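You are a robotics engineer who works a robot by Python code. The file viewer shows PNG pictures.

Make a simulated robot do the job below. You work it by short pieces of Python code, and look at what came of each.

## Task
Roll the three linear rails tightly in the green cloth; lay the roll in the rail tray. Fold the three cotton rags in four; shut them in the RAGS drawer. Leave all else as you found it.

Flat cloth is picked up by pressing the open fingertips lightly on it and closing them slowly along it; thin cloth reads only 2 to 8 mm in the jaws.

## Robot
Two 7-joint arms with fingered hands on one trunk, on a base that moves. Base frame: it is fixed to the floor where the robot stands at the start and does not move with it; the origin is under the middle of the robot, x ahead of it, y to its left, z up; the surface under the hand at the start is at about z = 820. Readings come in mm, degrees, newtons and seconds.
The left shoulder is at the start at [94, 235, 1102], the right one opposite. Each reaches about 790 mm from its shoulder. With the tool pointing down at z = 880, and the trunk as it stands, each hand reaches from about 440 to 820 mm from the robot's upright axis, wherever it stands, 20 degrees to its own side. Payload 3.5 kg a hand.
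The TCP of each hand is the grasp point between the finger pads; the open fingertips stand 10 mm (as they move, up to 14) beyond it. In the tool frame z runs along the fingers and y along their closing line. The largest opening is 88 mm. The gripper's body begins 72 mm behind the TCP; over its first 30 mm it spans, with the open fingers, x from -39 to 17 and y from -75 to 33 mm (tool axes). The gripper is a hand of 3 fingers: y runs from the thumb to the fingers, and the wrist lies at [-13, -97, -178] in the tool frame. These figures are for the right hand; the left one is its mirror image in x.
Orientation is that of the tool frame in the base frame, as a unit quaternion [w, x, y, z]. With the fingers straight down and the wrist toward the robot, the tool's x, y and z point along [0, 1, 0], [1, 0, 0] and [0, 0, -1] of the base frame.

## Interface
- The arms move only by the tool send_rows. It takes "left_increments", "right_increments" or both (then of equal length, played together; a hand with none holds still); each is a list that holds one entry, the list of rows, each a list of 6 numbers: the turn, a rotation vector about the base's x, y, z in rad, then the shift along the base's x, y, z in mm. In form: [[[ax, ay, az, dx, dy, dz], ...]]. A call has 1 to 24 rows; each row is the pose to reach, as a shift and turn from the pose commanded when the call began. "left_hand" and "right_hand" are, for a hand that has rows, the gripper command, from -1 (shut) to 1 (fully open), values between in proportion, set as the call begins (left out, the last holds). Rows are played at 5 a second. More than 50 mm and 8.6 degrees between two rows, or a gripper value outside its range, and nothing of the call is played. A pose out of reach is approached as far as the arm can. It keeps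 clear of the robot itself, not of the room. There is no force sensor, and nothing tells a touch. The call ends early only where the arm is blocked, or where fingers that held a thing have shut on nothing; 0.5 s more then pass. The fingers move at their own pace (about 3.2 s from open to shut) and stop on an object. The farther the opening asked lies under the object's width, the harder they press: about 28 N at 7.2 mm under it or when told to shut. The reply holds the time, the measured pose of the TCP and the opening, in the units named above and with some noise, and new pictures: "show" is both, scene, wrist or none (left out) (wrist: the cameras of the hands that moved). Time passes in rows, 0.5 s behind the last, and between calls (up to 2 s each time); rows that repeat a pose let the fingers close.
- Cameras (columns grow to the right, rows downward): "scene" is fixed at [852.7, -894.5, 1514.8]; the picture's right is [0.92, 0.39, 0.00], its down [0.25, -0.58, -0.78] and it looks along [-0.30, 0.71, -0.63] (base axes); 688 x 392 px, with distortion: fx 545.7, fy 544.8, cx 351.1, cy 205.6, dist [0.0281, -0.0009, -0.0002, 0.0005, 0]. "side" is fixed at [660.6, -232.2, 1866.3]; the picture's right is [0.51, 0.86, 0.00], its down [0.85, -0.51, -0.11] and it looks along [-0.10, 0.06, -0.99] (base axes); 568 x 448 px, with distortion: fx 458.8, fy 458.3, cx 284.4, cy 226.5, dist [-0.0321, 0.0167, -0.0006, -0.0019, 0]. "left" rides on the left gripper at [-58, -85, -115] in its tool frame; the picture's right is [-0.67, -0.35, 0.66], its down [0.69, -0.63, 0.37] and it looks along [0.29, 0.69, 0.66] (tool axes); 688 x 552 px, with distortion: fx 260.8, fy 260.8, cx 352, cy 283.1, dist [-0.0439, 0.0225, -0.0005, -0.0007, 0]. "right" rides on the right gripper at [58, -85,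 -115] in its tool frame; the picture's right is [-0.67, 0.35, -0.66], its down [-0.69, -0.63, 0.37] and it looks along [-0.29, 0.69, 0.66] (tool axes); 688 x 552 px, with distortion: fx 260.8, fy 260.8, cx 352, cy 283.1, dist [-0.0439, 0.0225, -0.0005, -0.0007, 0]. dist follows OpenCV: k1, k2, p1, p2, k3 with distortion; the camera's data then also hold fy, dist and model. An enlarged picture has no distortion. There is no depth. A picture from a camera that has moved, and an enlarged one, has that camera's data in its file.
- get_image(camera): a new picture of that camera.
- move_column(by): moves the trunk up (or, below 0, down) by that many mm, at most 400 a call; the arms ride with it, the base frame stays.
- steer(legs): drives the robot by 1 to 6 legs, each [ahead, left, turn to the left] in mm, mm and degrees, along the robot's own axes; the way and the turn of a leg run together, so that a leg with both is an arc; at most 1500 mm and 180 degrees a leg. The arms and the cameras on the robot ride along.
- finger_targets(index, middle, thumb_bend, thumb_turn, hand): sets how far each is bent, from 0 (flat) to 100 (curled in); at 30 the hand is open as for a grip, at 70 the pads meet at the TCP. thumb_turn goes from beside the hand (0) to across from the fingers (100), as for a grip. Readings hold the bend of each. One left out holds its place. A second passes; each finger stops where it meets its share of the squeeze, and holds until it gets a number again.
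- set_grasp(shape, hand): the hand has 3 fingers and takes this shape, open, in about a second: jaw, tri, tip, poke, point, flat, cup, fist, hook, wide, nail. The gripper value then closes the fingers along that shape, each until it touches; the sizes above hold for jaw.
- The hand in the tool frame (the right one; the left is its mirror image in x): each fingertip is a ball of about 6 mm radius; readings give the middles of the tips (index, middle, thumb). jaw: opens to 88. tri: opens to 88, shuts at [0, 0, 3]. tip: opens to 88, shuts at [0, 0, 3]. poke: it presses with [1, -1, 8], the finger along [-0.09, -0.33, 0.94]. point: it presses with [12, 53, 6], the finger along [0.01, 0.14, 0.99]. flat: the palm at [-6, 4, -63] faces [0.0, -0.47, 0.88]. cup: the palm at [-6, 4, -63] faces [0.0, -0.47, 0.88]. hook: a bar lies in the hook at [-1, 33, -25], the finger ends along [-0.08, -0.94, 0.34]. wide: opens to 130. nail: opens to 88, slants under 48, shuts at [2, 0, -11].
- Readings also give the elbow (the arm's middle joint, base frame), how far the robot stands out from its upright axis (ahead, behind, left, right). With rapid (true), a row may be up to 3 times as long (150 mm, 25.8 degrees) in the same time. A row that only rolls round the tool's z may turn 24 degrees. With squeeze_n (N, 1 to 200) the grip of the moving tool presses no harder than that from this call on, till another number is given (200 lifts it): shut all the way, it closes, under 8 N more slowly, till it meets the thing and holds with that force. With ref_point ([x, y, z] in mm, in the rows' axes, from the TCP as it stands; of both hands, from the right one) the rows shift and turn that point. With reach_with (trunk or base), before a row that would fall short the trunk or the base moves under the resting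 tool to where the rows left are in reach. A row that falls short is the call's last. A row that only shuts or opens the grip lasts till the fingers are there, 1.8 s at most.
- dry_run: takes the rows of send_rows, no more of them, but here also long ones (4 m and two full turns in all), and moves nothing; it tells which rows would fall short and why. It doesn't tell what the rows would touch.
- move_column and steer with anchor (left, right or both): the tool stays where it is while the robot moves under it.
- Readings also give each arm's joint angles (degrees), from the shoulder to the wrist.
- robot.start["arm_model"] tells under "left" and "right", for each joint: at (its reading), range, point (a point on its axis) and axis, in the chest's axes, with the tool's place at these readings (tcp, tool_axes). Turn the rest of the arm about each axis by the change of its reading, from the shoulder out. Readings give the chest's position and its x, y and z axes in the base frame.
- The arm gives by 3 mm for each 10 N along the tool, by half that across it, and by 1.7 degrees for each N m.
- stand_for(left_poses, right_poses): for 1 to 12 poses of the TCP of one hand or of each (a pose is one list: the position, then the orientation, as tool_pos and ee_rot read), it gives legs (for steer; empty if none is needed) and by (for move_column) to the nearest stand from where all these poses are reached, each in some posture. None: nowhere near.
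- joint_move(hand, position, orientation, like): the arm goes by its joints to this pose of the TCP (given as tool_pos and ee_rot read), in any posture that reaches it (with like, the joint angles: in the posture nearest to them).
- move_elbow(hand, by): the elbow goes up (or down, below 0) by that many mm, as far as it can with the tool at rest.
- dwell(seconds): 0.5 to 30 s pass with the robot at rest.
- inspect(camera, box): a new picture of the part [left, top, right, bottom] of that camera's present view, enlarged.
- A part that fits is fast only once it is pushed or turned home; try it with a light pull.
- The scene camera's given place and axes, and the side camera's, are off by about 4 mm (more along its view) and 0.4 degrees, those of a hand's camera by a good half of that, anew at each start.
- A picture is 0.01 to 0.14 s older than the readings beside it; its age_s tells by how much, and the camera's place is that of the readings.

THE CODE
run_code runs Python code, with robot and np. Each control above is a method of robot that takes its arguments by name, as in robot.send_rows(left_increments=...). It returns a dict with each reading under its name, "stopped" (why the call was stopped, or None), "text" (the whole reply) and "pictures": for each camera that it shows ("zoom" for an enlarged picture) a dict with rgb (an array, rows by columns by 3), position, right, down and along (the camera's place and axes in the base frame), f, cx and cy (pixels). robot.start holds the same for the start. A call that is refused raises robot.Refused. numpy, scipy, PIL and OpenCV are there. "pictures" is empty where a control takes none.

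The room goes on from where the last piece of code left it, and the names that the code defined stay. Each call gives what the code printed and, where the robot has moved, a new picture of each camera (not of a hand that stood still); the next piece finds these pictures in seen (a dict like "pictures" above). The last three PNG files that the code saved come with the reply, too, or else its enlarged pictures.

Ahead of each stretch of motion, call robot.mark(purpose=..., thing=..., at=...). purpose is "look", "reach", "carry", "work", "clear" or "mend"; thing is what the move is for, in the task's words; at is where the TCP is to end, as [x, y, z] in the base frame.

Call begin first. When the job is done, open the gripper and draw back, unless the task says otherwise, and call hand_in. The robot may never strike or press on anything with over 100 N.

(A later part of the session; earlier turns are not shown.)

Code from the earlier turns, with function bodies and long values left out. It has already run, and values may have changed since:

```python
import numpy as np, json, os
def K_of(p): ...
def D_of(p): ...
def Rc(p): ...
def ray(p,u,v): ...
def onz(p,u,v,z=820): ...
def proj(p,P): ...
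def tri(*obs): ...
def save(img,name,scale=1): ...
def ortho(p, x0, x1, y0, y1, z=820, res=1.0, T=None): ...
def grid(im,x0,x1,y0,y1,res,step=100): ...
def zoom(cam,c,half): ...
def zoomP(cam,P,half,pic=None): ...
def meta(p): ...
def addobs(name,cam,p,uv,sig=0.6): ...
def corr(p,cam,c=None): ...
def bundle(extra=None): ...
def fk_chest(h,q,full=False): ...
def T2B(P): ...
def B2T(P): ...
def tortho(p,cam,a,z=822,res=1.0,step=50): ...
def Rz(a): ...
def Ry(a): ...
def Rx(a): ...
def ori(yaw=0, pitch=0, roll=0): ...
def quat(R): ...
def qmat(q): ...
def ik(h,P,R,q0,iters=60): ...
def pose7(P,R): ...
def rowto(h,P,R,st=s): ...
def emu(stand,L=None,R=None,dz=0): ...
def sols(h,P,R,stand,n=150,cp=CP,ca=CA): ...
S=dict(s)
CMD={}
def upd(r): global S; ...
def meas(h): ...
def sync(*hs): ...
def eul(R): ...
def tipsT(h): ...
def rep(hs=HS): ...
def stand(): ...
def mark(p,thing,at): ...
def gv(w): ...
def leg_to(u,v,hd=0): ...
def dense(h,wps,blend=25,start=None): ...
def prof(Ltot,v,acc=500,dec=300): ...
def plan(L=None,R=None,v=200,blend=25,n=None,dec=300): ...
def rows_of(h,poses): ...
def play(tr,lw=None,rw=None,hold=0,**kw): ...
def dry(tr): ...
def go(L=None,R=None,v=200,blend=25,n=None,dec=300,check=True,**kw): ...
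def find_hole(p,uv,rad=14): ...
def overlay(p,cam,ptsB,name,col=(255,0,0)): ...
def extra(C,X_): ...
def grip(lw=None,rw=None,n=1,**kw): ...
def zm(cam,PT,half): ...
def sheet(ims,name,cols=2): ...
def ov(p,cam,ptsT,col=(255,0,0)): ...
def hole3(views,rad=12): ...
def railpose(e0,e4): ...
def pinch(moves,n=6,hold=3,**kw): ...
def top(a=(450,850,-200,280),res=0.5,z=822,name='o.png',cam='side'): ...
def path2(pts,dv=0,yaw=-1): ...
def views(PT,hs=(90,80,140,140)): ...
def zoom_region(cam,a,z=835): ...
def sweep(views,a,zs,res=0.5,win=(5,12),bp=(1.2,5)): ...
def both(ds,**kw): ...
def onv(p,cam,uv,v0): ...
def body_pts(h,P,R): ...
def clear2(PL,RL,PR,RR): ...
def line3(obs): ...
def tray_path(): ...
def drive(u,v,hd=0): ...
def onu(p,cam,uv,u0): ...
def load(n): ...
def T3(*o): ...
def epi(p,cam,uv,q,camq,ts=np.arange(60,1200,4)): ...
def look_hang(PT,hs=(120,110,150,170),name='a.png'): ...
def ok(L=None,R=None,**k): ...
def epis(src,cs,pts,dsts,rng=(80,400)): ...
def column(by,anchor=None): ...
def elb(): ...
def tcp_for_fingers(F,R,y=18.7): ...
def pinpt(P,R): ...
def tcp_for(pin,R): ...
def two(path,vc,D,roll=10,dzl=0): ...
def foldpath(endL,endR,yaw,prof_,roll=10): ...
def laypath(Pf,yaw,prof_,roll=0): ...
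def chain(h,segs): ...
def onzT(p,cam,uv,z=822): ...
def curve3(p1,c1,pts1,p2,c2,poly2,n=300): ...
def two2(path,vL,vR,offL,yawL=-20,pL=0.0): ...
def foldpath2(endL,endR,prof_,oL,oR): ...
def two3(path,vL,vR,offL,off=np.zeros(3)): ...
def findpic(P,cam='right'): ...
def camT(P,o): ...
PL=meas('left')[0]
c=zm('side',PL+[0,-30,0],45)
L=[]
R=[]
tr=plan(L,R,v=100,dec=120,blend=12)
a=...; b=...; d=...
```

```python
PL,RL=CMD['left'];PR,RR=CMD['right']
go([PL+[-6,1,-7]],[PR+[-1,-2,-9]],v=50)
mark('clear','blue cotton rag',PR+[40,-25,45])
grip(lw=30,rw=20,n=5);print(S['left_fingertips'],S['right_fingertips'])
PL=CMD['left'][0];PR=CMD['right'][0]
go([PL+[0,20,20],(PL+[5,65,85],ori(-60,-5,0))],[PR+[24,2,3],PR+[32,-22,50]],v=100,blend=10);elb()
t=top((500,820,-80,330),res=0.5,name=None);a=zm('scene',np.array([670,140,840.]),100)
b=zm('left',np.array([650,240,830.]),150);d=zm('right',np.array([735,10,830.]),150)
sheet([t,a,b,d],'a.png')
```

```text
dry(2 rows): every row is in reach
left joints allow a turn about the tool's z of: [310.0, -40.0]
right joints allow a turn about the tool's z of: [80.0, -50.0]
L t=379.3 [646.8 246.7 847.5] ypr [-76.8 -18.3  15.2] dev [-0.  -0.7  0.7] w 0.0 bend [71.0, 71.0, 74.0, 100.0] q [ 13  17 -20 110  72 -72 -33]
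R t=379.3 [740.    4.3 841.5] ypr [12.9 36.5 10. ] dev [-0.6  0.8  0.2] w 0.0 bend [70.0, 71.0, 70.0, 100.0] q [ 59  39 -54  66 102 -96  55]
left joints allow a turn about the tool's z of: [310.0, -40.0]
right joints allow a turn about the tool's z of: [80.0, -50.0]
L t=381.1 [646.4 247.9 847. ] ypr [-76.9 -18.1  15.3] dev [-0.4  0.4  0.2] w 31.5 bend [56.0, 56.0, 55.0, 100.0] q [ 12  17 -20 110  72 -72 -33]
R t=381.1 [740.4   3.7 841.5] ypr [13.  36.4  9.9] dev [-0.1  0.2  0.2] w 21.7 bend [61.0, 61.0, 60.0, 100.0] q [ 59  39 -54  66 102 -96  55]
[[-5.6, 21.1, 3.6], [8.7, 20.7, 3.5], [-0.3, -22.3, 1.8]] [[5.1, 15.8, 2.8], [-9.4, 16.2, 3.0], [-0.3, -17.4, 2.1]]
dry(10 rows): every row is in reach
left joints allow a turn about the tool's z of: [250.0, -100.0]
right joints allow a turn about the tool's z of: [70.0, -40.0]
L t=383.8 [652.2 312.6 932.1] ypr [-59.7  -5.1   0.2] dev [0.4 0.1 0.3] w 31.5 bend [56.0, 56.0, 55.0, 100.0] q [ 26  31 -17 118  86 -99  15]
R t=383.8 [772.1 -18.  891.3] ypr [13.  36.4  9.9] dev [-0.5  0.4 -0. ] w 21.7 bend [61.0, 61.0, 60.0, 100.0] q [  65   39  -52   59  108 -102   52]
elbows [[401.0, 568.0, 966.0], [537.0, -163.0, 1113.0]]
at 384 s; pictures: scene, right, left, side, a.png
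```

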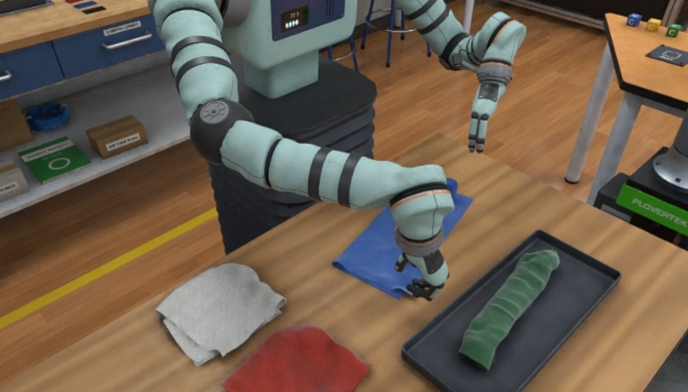

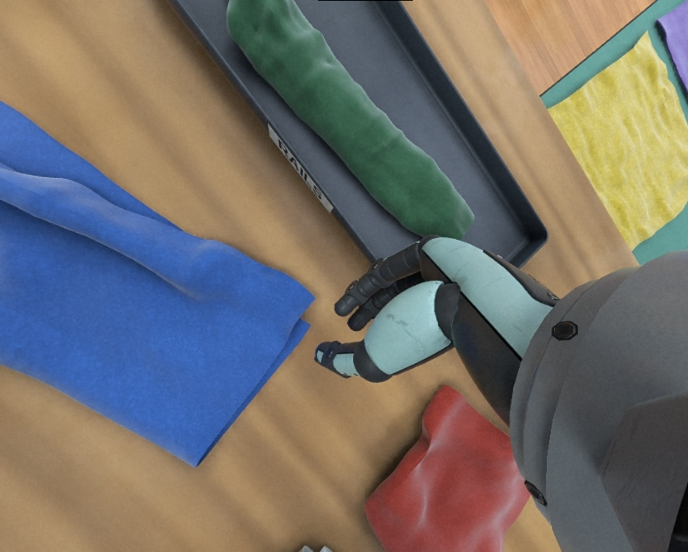

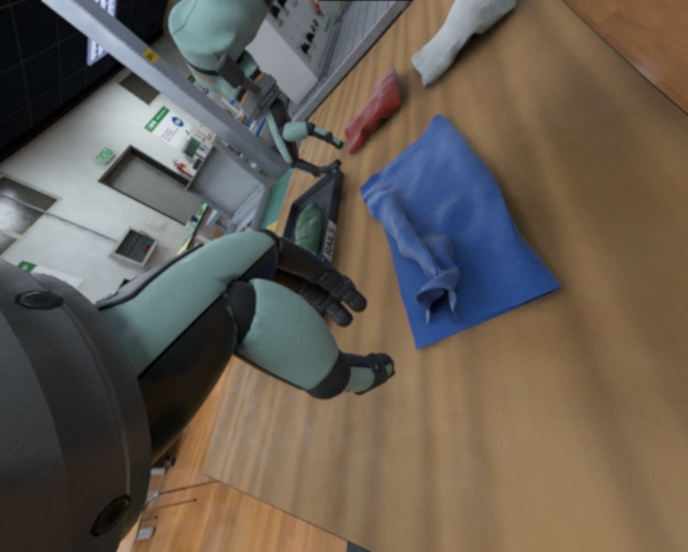

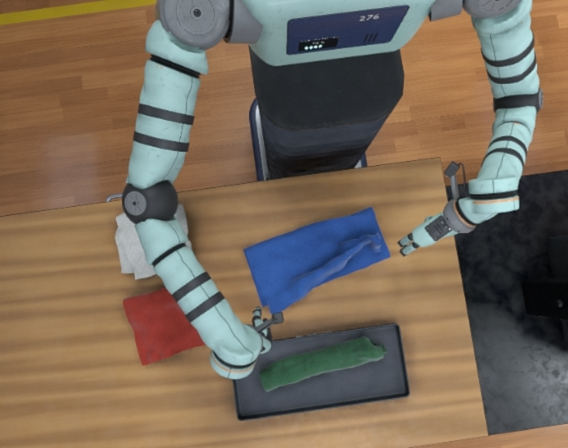

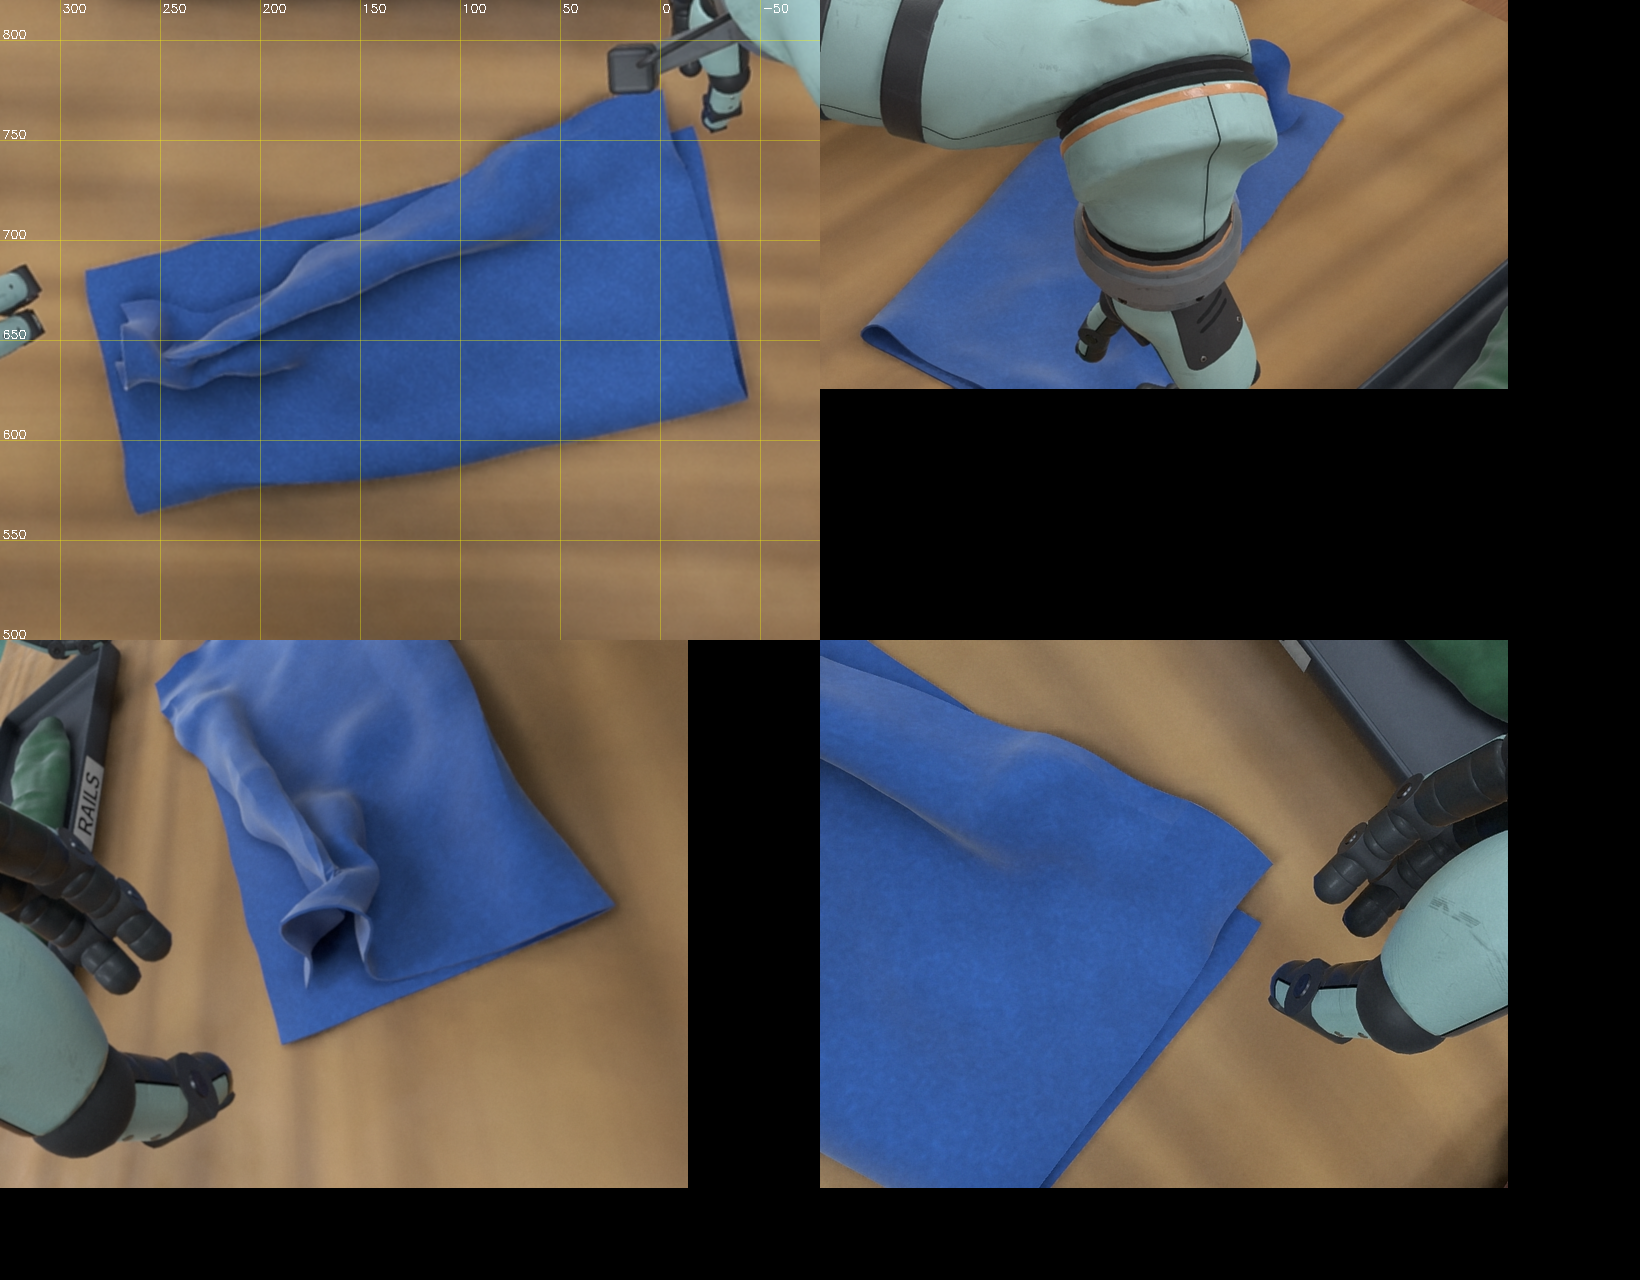

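```python
Q=np.array([650,255,840.])
b=zm('left',Q,55);c=zm('side',Q,28);a=zm('scene',Q,30);d=zm('right',Q,45)
sheet([b,c,a,d],'a.png')
```

```text
at 384 s; pictures: a.png
```

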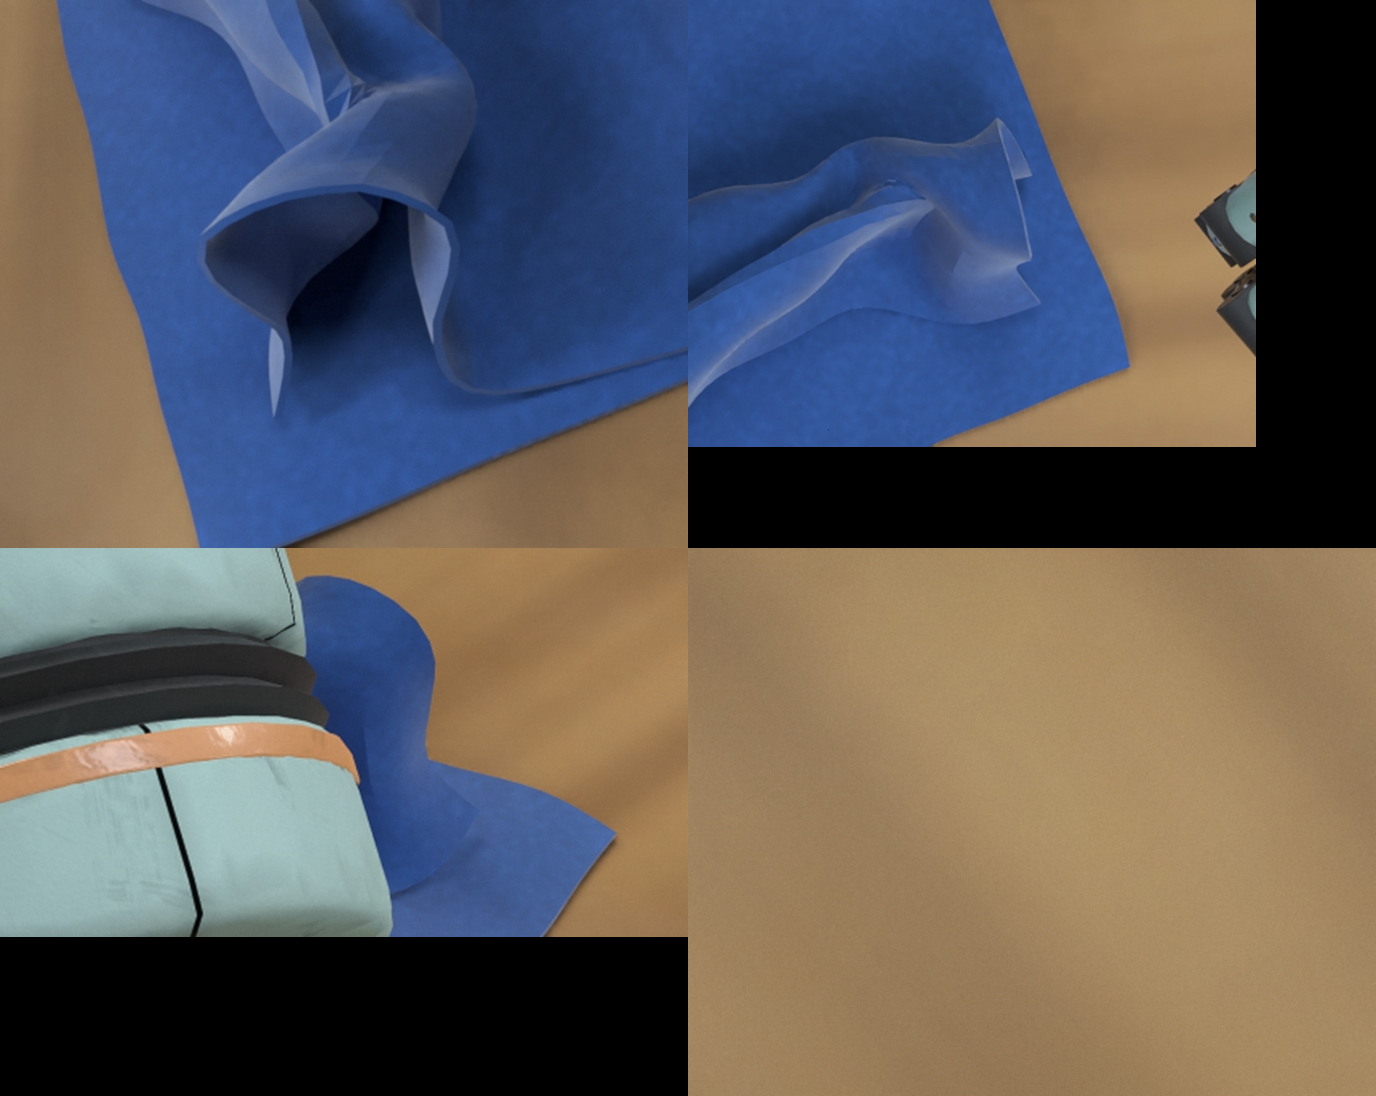

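```python
print('tip',T3((b,'left',(274,416)),(c,'side',(351,303)),(a,'scene',(478,272))))
print('frontwall mid',T3((b,'left',(282,328)),(c,'side',(329,267))))
print('front top',T3((b,'left',(202,242)),(c,'side',(343,258))))
print('back top',T3((b,'left',(453,240)),(c,'side',(312,119))))
print('back foot',T3((b,'left',(450,370)),(c,'side',(343,176))))
print('top');curve3(b,'left',[(250,207),(320,190),(385,190),(425,210)],c,'side',[(343,258),(335,215),(326,178),(312,119)])
print('lower corner',onzT(c,'side',(442,367),822))
```

```text
tip (array([668.8, 268.5, 827. ]), array([0.4, 0.5, 0.4]))
frontwall mid (array([659.8, 261.8, 841.1]), array([0.6, 0.6]))
front top (array([658.5, 259.5, 865.4]), array([1.4, 1.4]))
back top (array([628.2, 261.4, 852.9]), array([0.4, 0.4]))
back foot (array([639.7, 270. , 832.8]), array([0.6, 0.6]))
top
   (250, 207) [331. 200.] [647.1 258.8 870.4] 0.0
   (320, 190) [322. 160.] [638.1 258.4 868.8] 0.0
   (385, 190) [315. 131.] [631.5 258.8 864.8] 0.0
   (425, 210) [313. 123.] [629.1 259.9 859.1] 0.0
lower corner [685.38 287.97 822.  ]
at 384 s; pictures: none, as the robot has not moved
```

```python
R=ori(0,0,-60);Gp=np.array([660,249,843.]);P=Gp-3*R[:,2]+5*R[:,1]
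tr=plan(L=[(P-45*R[:,2],R),(P,R)],v=110,blend=15,dec=100)
if dry(tr):
    mark('mend','blue cotton rag (curled corner)',P)
    play(tr,lw=23);elb();print(tipsT('left'))
    b=zm('left',Gp,100);c=zm('side',Gp,30);a=zm('scene',Gp,35);sheet([b,c,a],'a.png')
```

```text
dry(26 rows): every row is in reach
left joints allow a turn about the tool's z of: [260.0, -80.0]
left joints allow a turn about the tool's z of: [250.0, -80.0]
L t=389.9 [665.2 250.6 844.3] ypr [  0.1  -0.  -59.9] dev [ 0.2 -1.  -0.2] w 22.0 bend [59.0, 60.0, 59.0, 100.0] q [  5  12 -12 103  69 -54  38]
elbows [[289.0, 486.0, 902.0], [538.0, -162.0, 1112.0]]
[[683.426 243.907 846.392]
 [681.816 252.402 834.326]
 [647.12  248.995 843.124]]
at 390 s; pictures: scene, left, side, a.png
```

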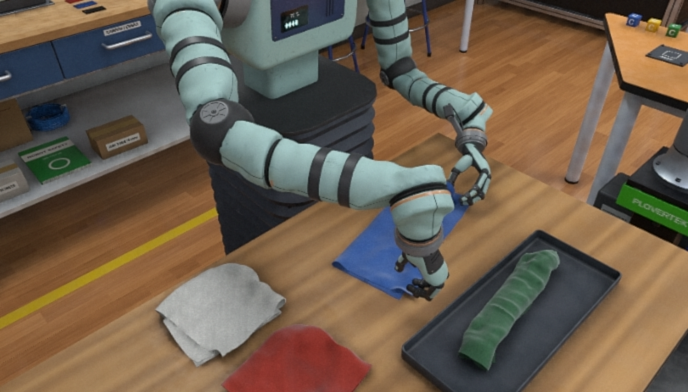

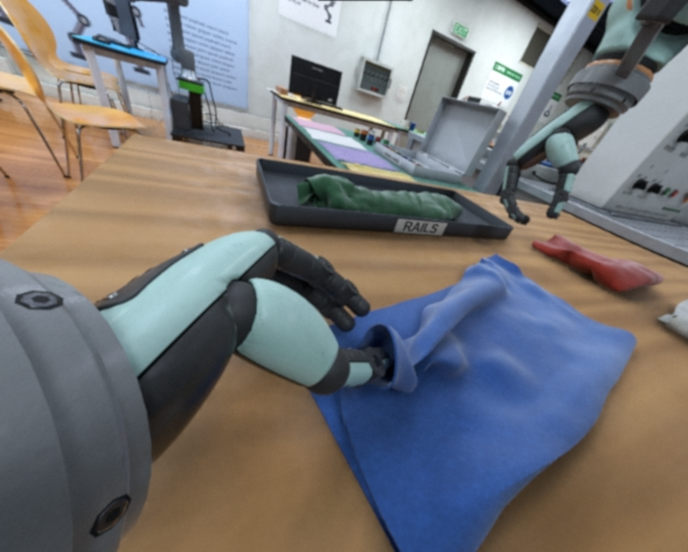

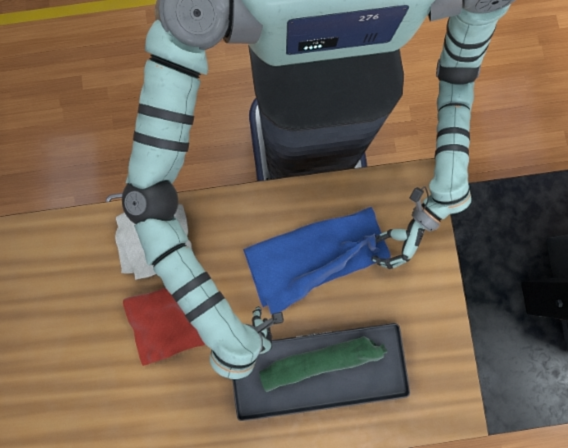

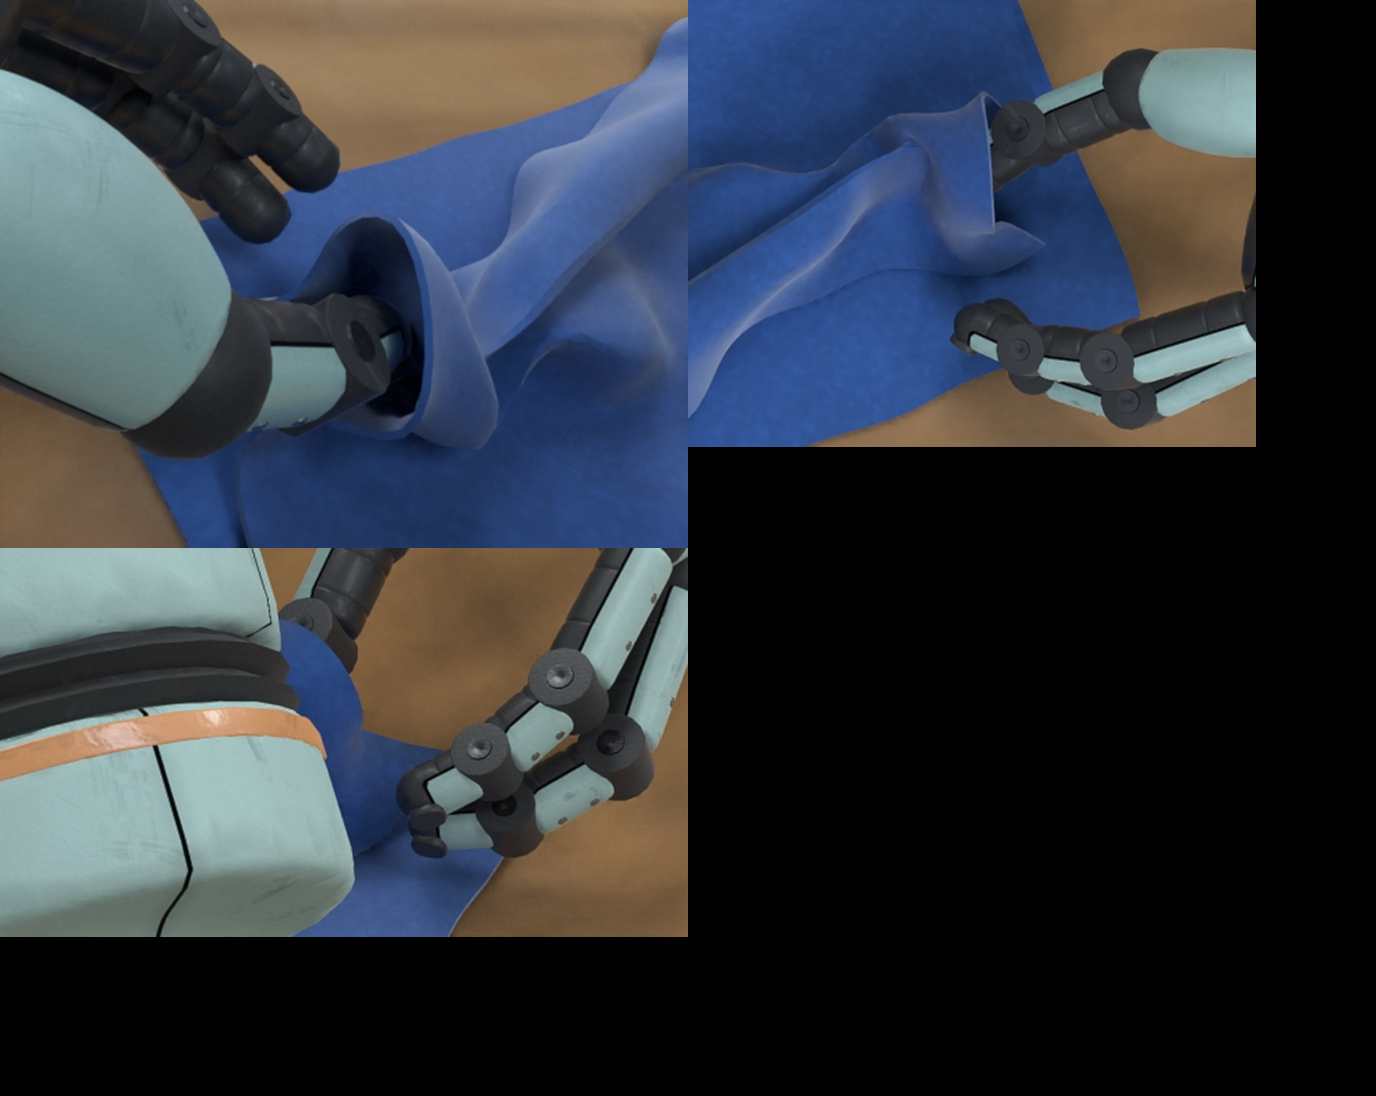

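```python
pinch({'left':(-2,0,0)},n=3,hold=3);print(S['left_fingertips'])
def wp(l,o): R=ori(*o);return (tcp_for(l,R),R)
W1=[wp((652,240,880),(-18,-5,-40)),wp((608,213,925),(-55,-14,5))]
tr=plan(L=W1,v=90)
if dry(tr):
    mark('mend','blue cotton rag (first fold, left corner)',W1[-1][0])
    play(tr);elb();print(S['left_fingertips'])
    t=top((500,820,-80,330),res=0.5,name=None);a=zm('scene',np.array([650,180,860.]),100)
    b=zm('left',np.array([610,200,870.]),200);d=zm('right',np.array([700,80,840.]),170)
    sheet([t,a,b,d],'a.png')
```

```text
left joints allow a turn about the tool's z of: [250.0, -80.0]
L t=392.6 [663.3 250.9 845. ] ypr [  0.1  -0.  -59.9] dev [ 0.3 -0.7  0.5] w 0.0 bend [71.0, 72.0, 70.0, 100.0] q [  5  12 -13 103  69 -54  38]
[[-6.2, -1.1, 1.8], [9.1, -2.8, 2.9], [0.7, -3.9, 3.5]]
dry(26 rows): every row is in reach
left joints allow a turn about the tool's z of: [260.0, -60.0]
left joints allow a turn about the tool's z of: [270.0, -60.0]
L t=398.5 [610.2 209.8 929. ] ypr [-55.1 -14.2   5.1] dev [ 0.9 -0.9  0.3] w 0.0 bend [72.0, 72.0, 70.0, 100.0] q [ 24  25 -35 129  54 -86  29]
elbows [[389.0, 533.0, 941.0], [537.0, -164.0, 1112.0]]
[[-4.8, -2.3, 1.7], [9.4, -1.1, 3.0], [2.6, -2.0, 2.7]]
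at 399 s; pictures: scene, left, side, a.png
```

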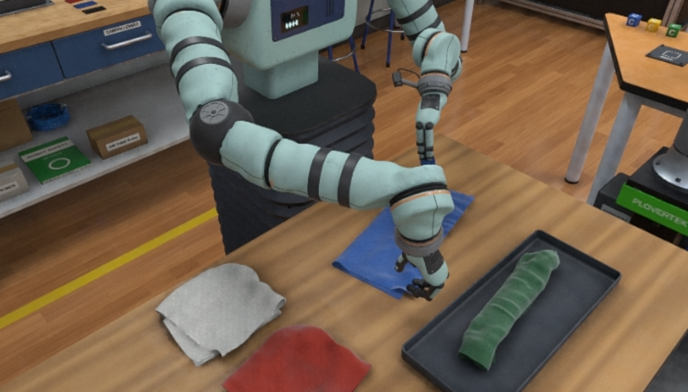

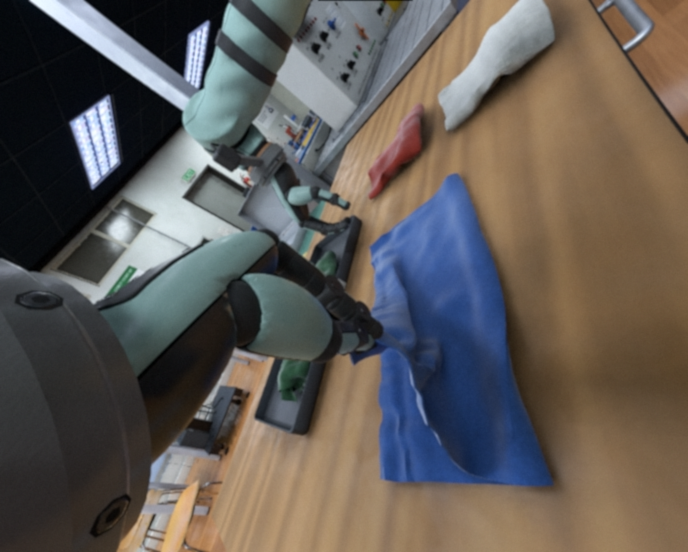

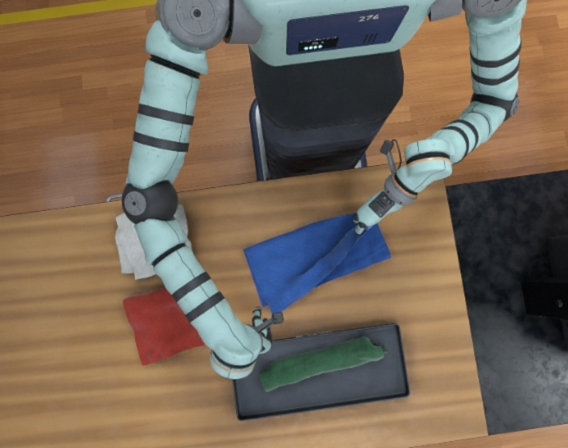

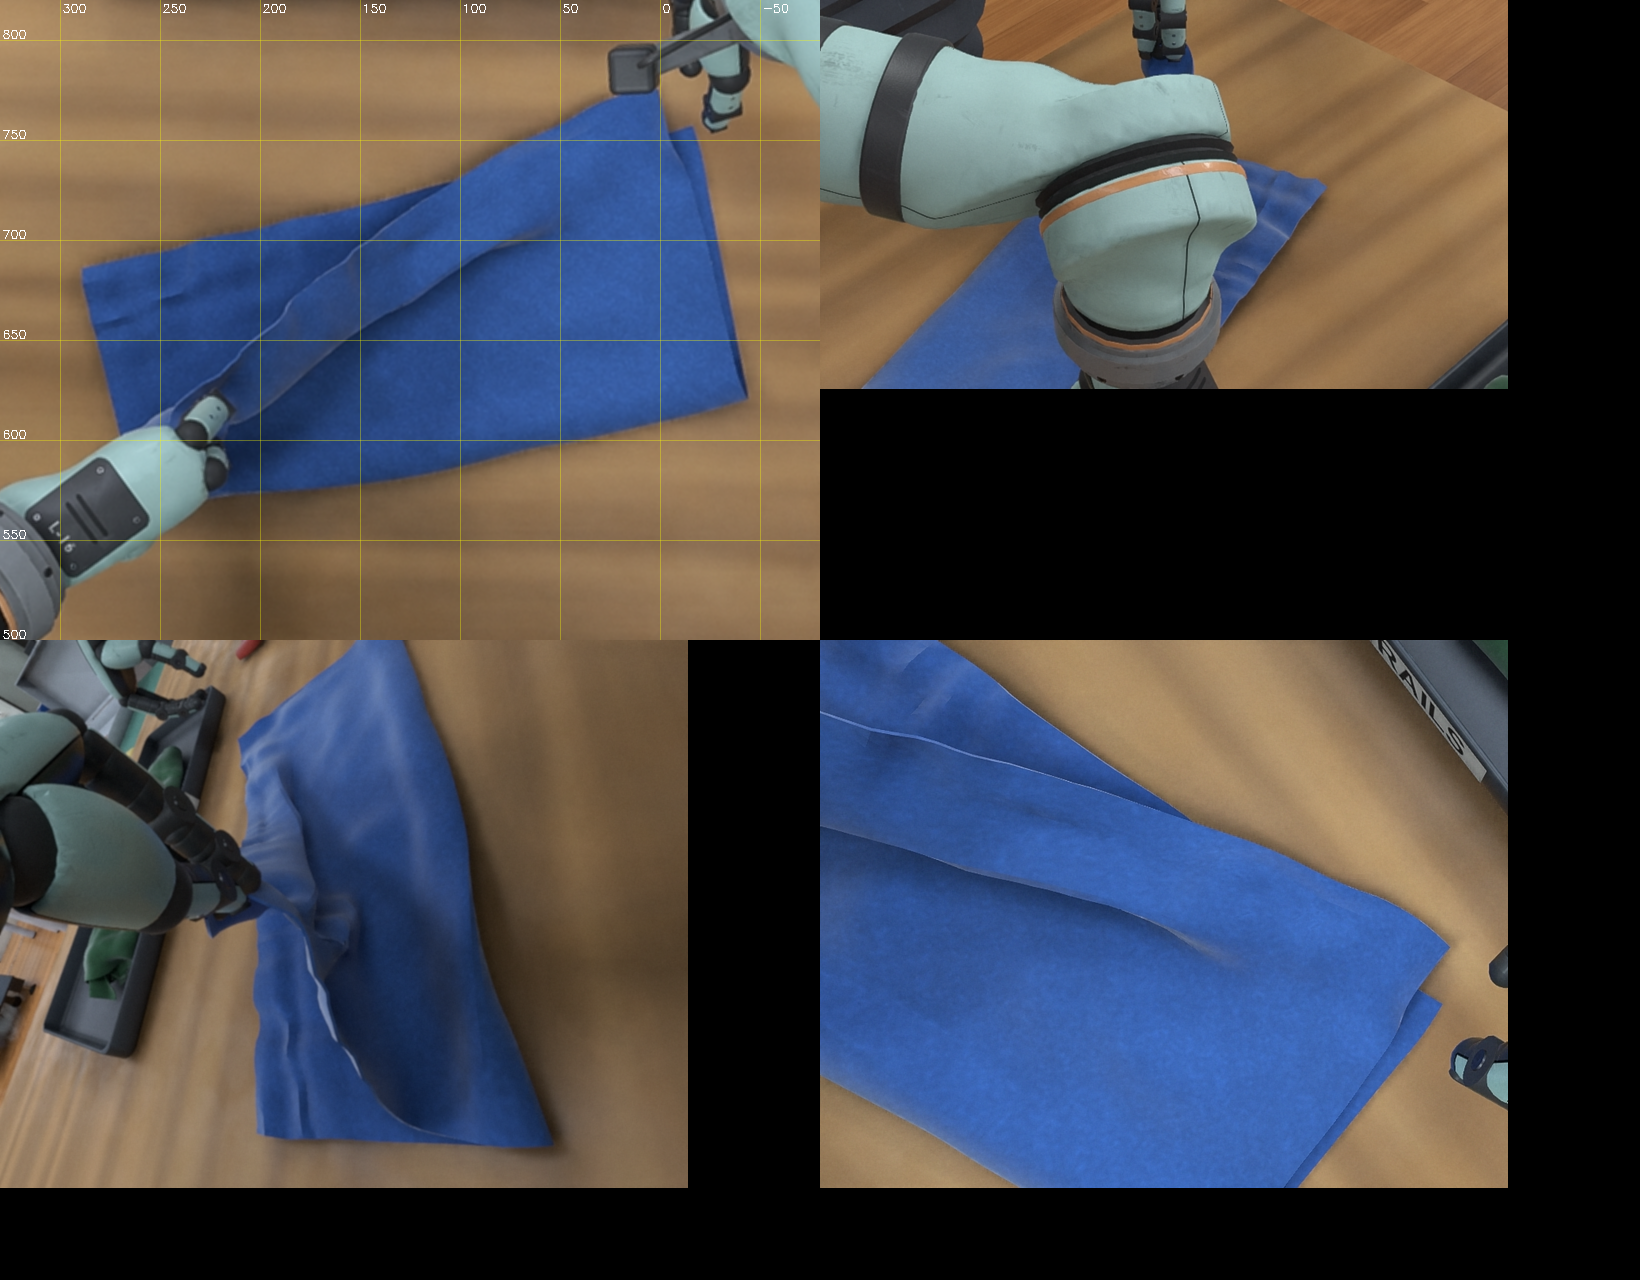

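```python
W=[(np.array([630,195,1050.]),ori(-70,-17,3)),(np.array([665,205,1220.]),ori(-92,-20,0)),(np.array([680,220,1305.]),ori(-108,-20,0))]
tr=plan(L=W,v=150,dec=100);N=len(tr['left'])
t2=plan(R=[(np.array([745,-30,980.]),ori(18,18,45)),(np.array([715,45,1045.]),ori(25,0,74))],n=N)['right']
tr['right']=t2
print(N,len(t2),[round(clear2(*l,*r)) for l,r in zip(tr['left'],tr['right'])])
if len(t2)>N: tr['left']+= [tr['left'][-1]]*(len(t2)-N)
if dry(tr):
    mark('mend','blue cotton rag (hang by a corner, to fold it again)',W[-1][0])
    play(tr,rw=30);elb();print(S['left_fingertips']);upd(robot.dwell(seconds=2.5))
    a,c,b,d=look_hang(np.array([680,210,1060.]),(120,70,150,170))
```

```text
18 18 [224, 218, 217, 218, 221, 228, 239, 251, 263, 272, 280, 291, 301, 302, 303, 304, 305, 305]
dry(18 rows): every row is in reach
left joints allow a turn about the tool's z of: [10.0, -160.0]
right joints allow a turn about the tool's z of: [100.0, -60.0]
L t=403.4 [ 680.4  219.5 1305.1] ypr [-108.   -20.2    0.2] dev [ 0.4 -0.5  0.1] w 0.0 bend [72.0, 72.0, 70.0, 100.0] q [  91   34  -22   70  158 -120    3]
R t=403.4 [ 714.6   44.8 1045.1] ypr [24.9  0.  74.2] dev [-0.4 -0.2  0.1] w 29.0 bend [56.0, 56.0, 56.0, 100.0] q [ 34  45 -16  90 138 -72  36]
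elbows [[574.0, 489.0, 1240.0], [429.0, -238.0, 1027.0]]
[[-5.3, -4.0, 1.3], [9.4, -1.1, 3.0], [2.6, -2.0, 2.7]]
at 406 s; pictures: scene, right, left, side, a.png
```

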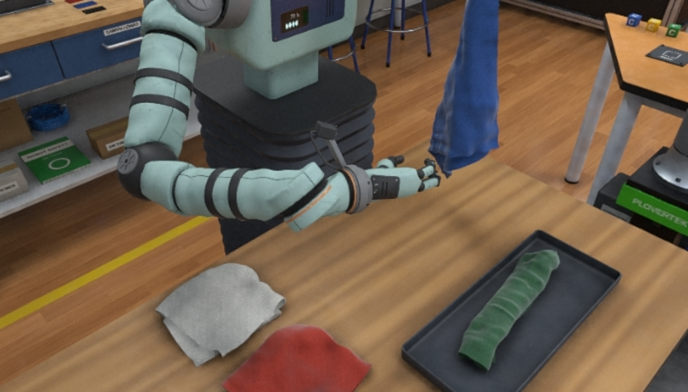

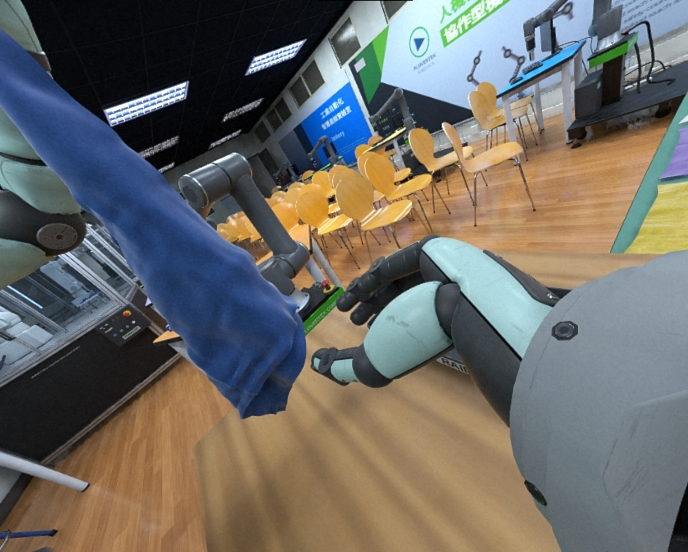

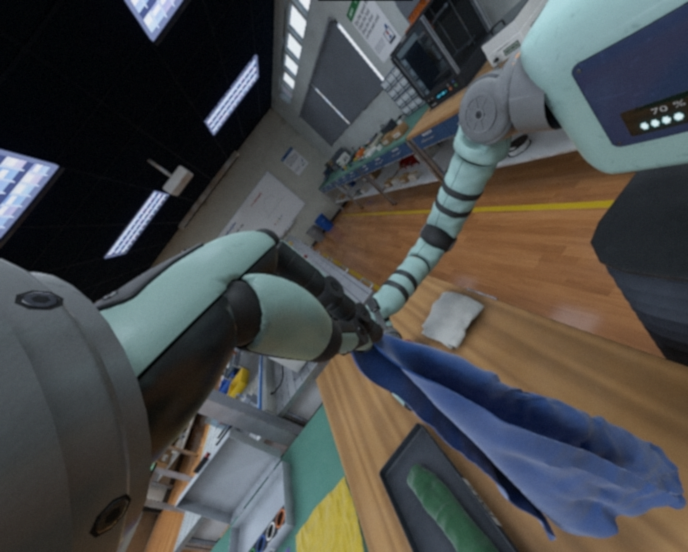

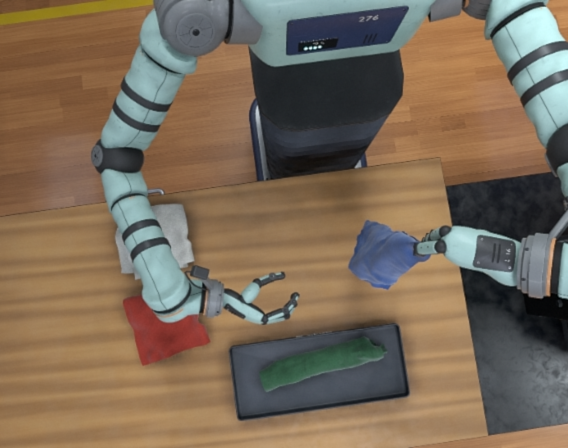

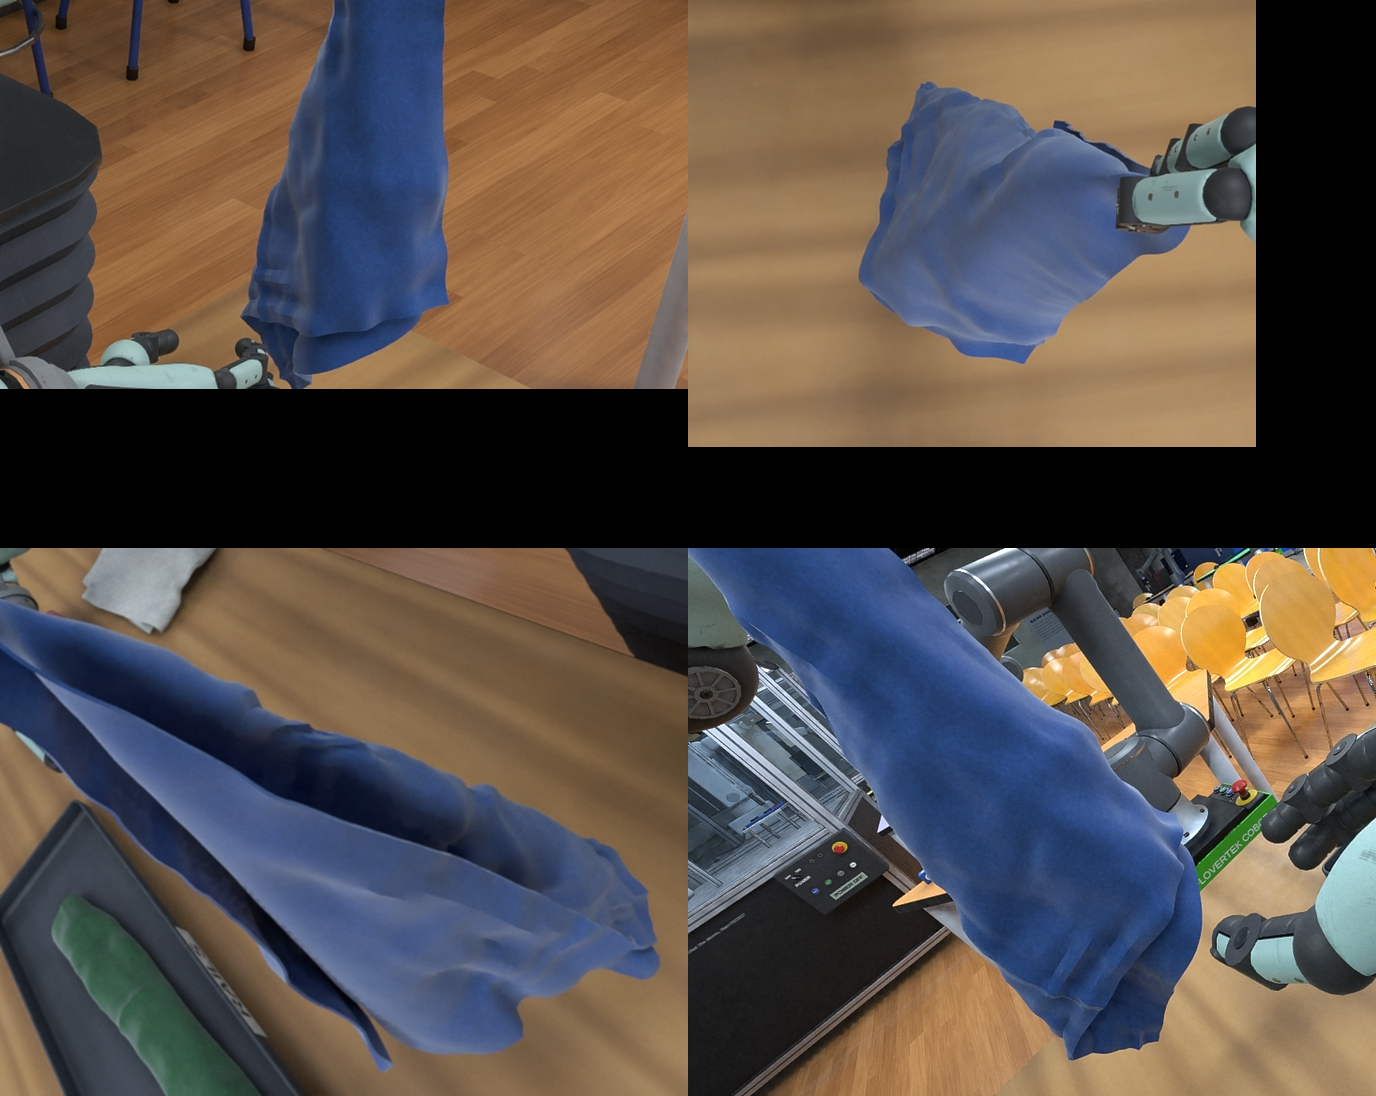

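```python
pin=pinpt(*meas('left'));print(pin)
b=zm('left',np.array([670,215,1020.]),90);c=zm('side',np.array([670,215,1020.]),50);a=zm('scene',np.array([670,215,1020.]),55)
sheet([b,c,a],'a.png')
```

```text
[ 681.026  221.713 1300.976]
at 408 s; pictures: a.png
```

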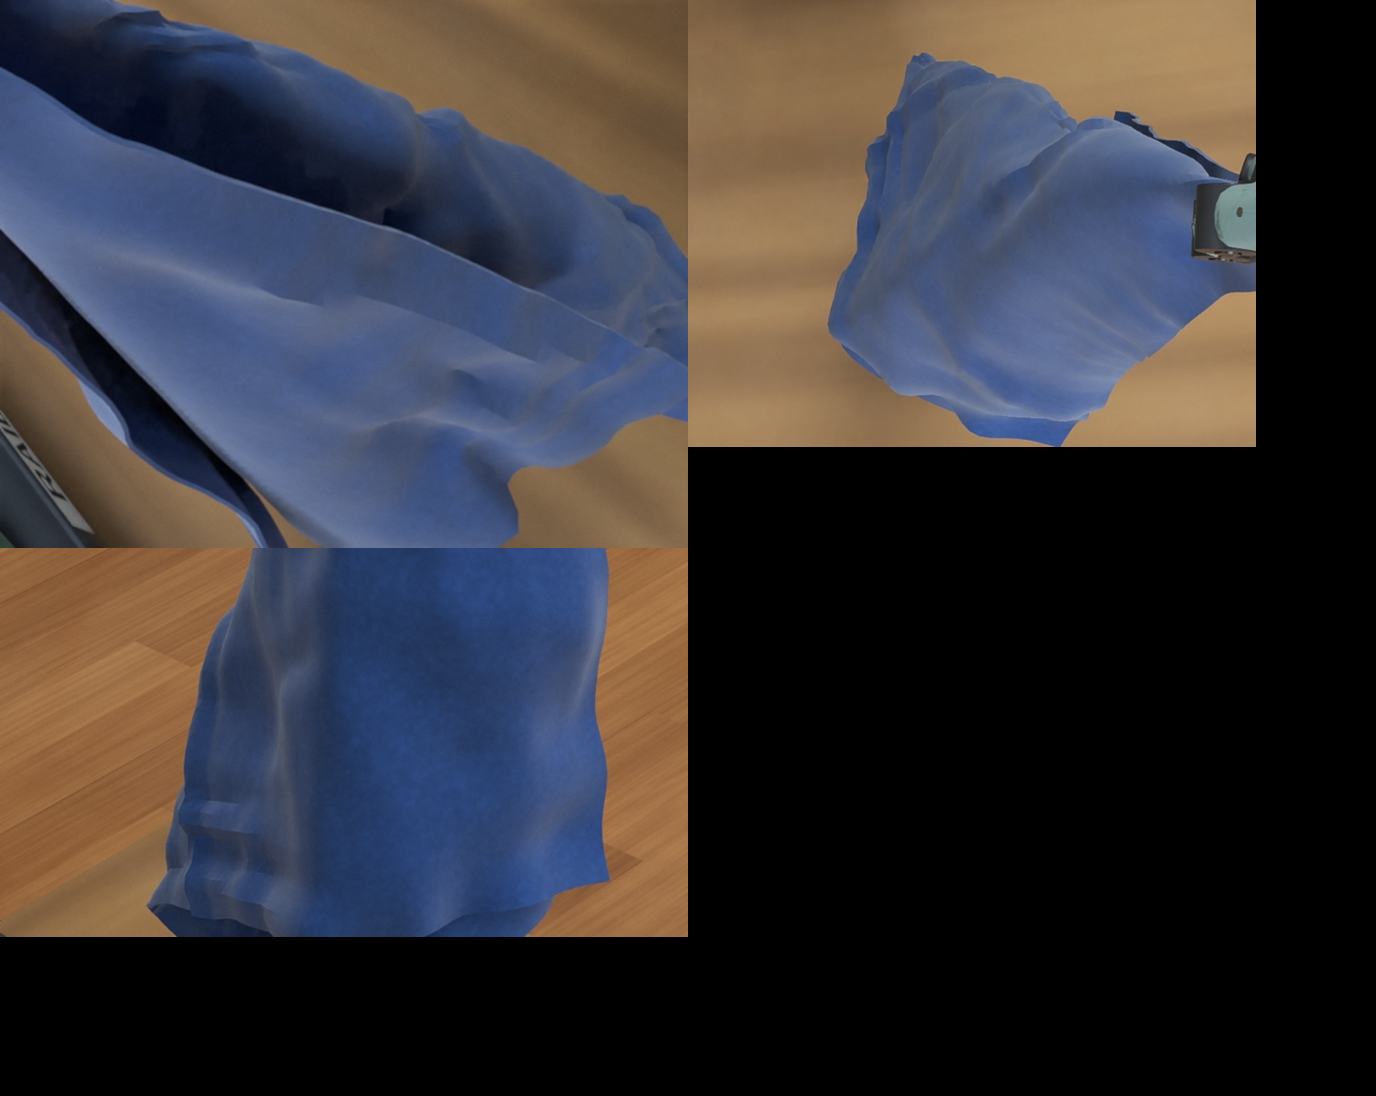

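```python
mark('mend','blue cotton rag (turn its corner to the right hand)',(690,175,1310))
go(L=[(np.array([690,175,1310.]),ori(-5,-20,0))],n=16);elb();print(S['left_fingertips']);upd(robot.dwell(seconds=3))
a,c,b,d=look_hang(np.array([690,135,1030.]),(70,55,100,110))
```

```text
dry(17 rows): every row is in reach
left joints allow a turn about the tool's z of: [130.0, -70.0]
L t=411.7 [ 690.   174.7 1310.4] ypr [ -4.9 -19.9   0.2] dev [-0.  -0.3  0.4] w 0.0 bend [73.0, 71.0, 70.0, 100.0] q [ 118   41  -60  104  105 -120  120]
elbows [[536.0, 478.0, 1370.0], [428.0, -237.0, 1028.0]]
[[-4.9, -5.9, 0.5], [9.5, 2.0, 3.6], [2.9, -1.3, 1.8]]
at 415 s; pictures: scene, left, side, a.png
```

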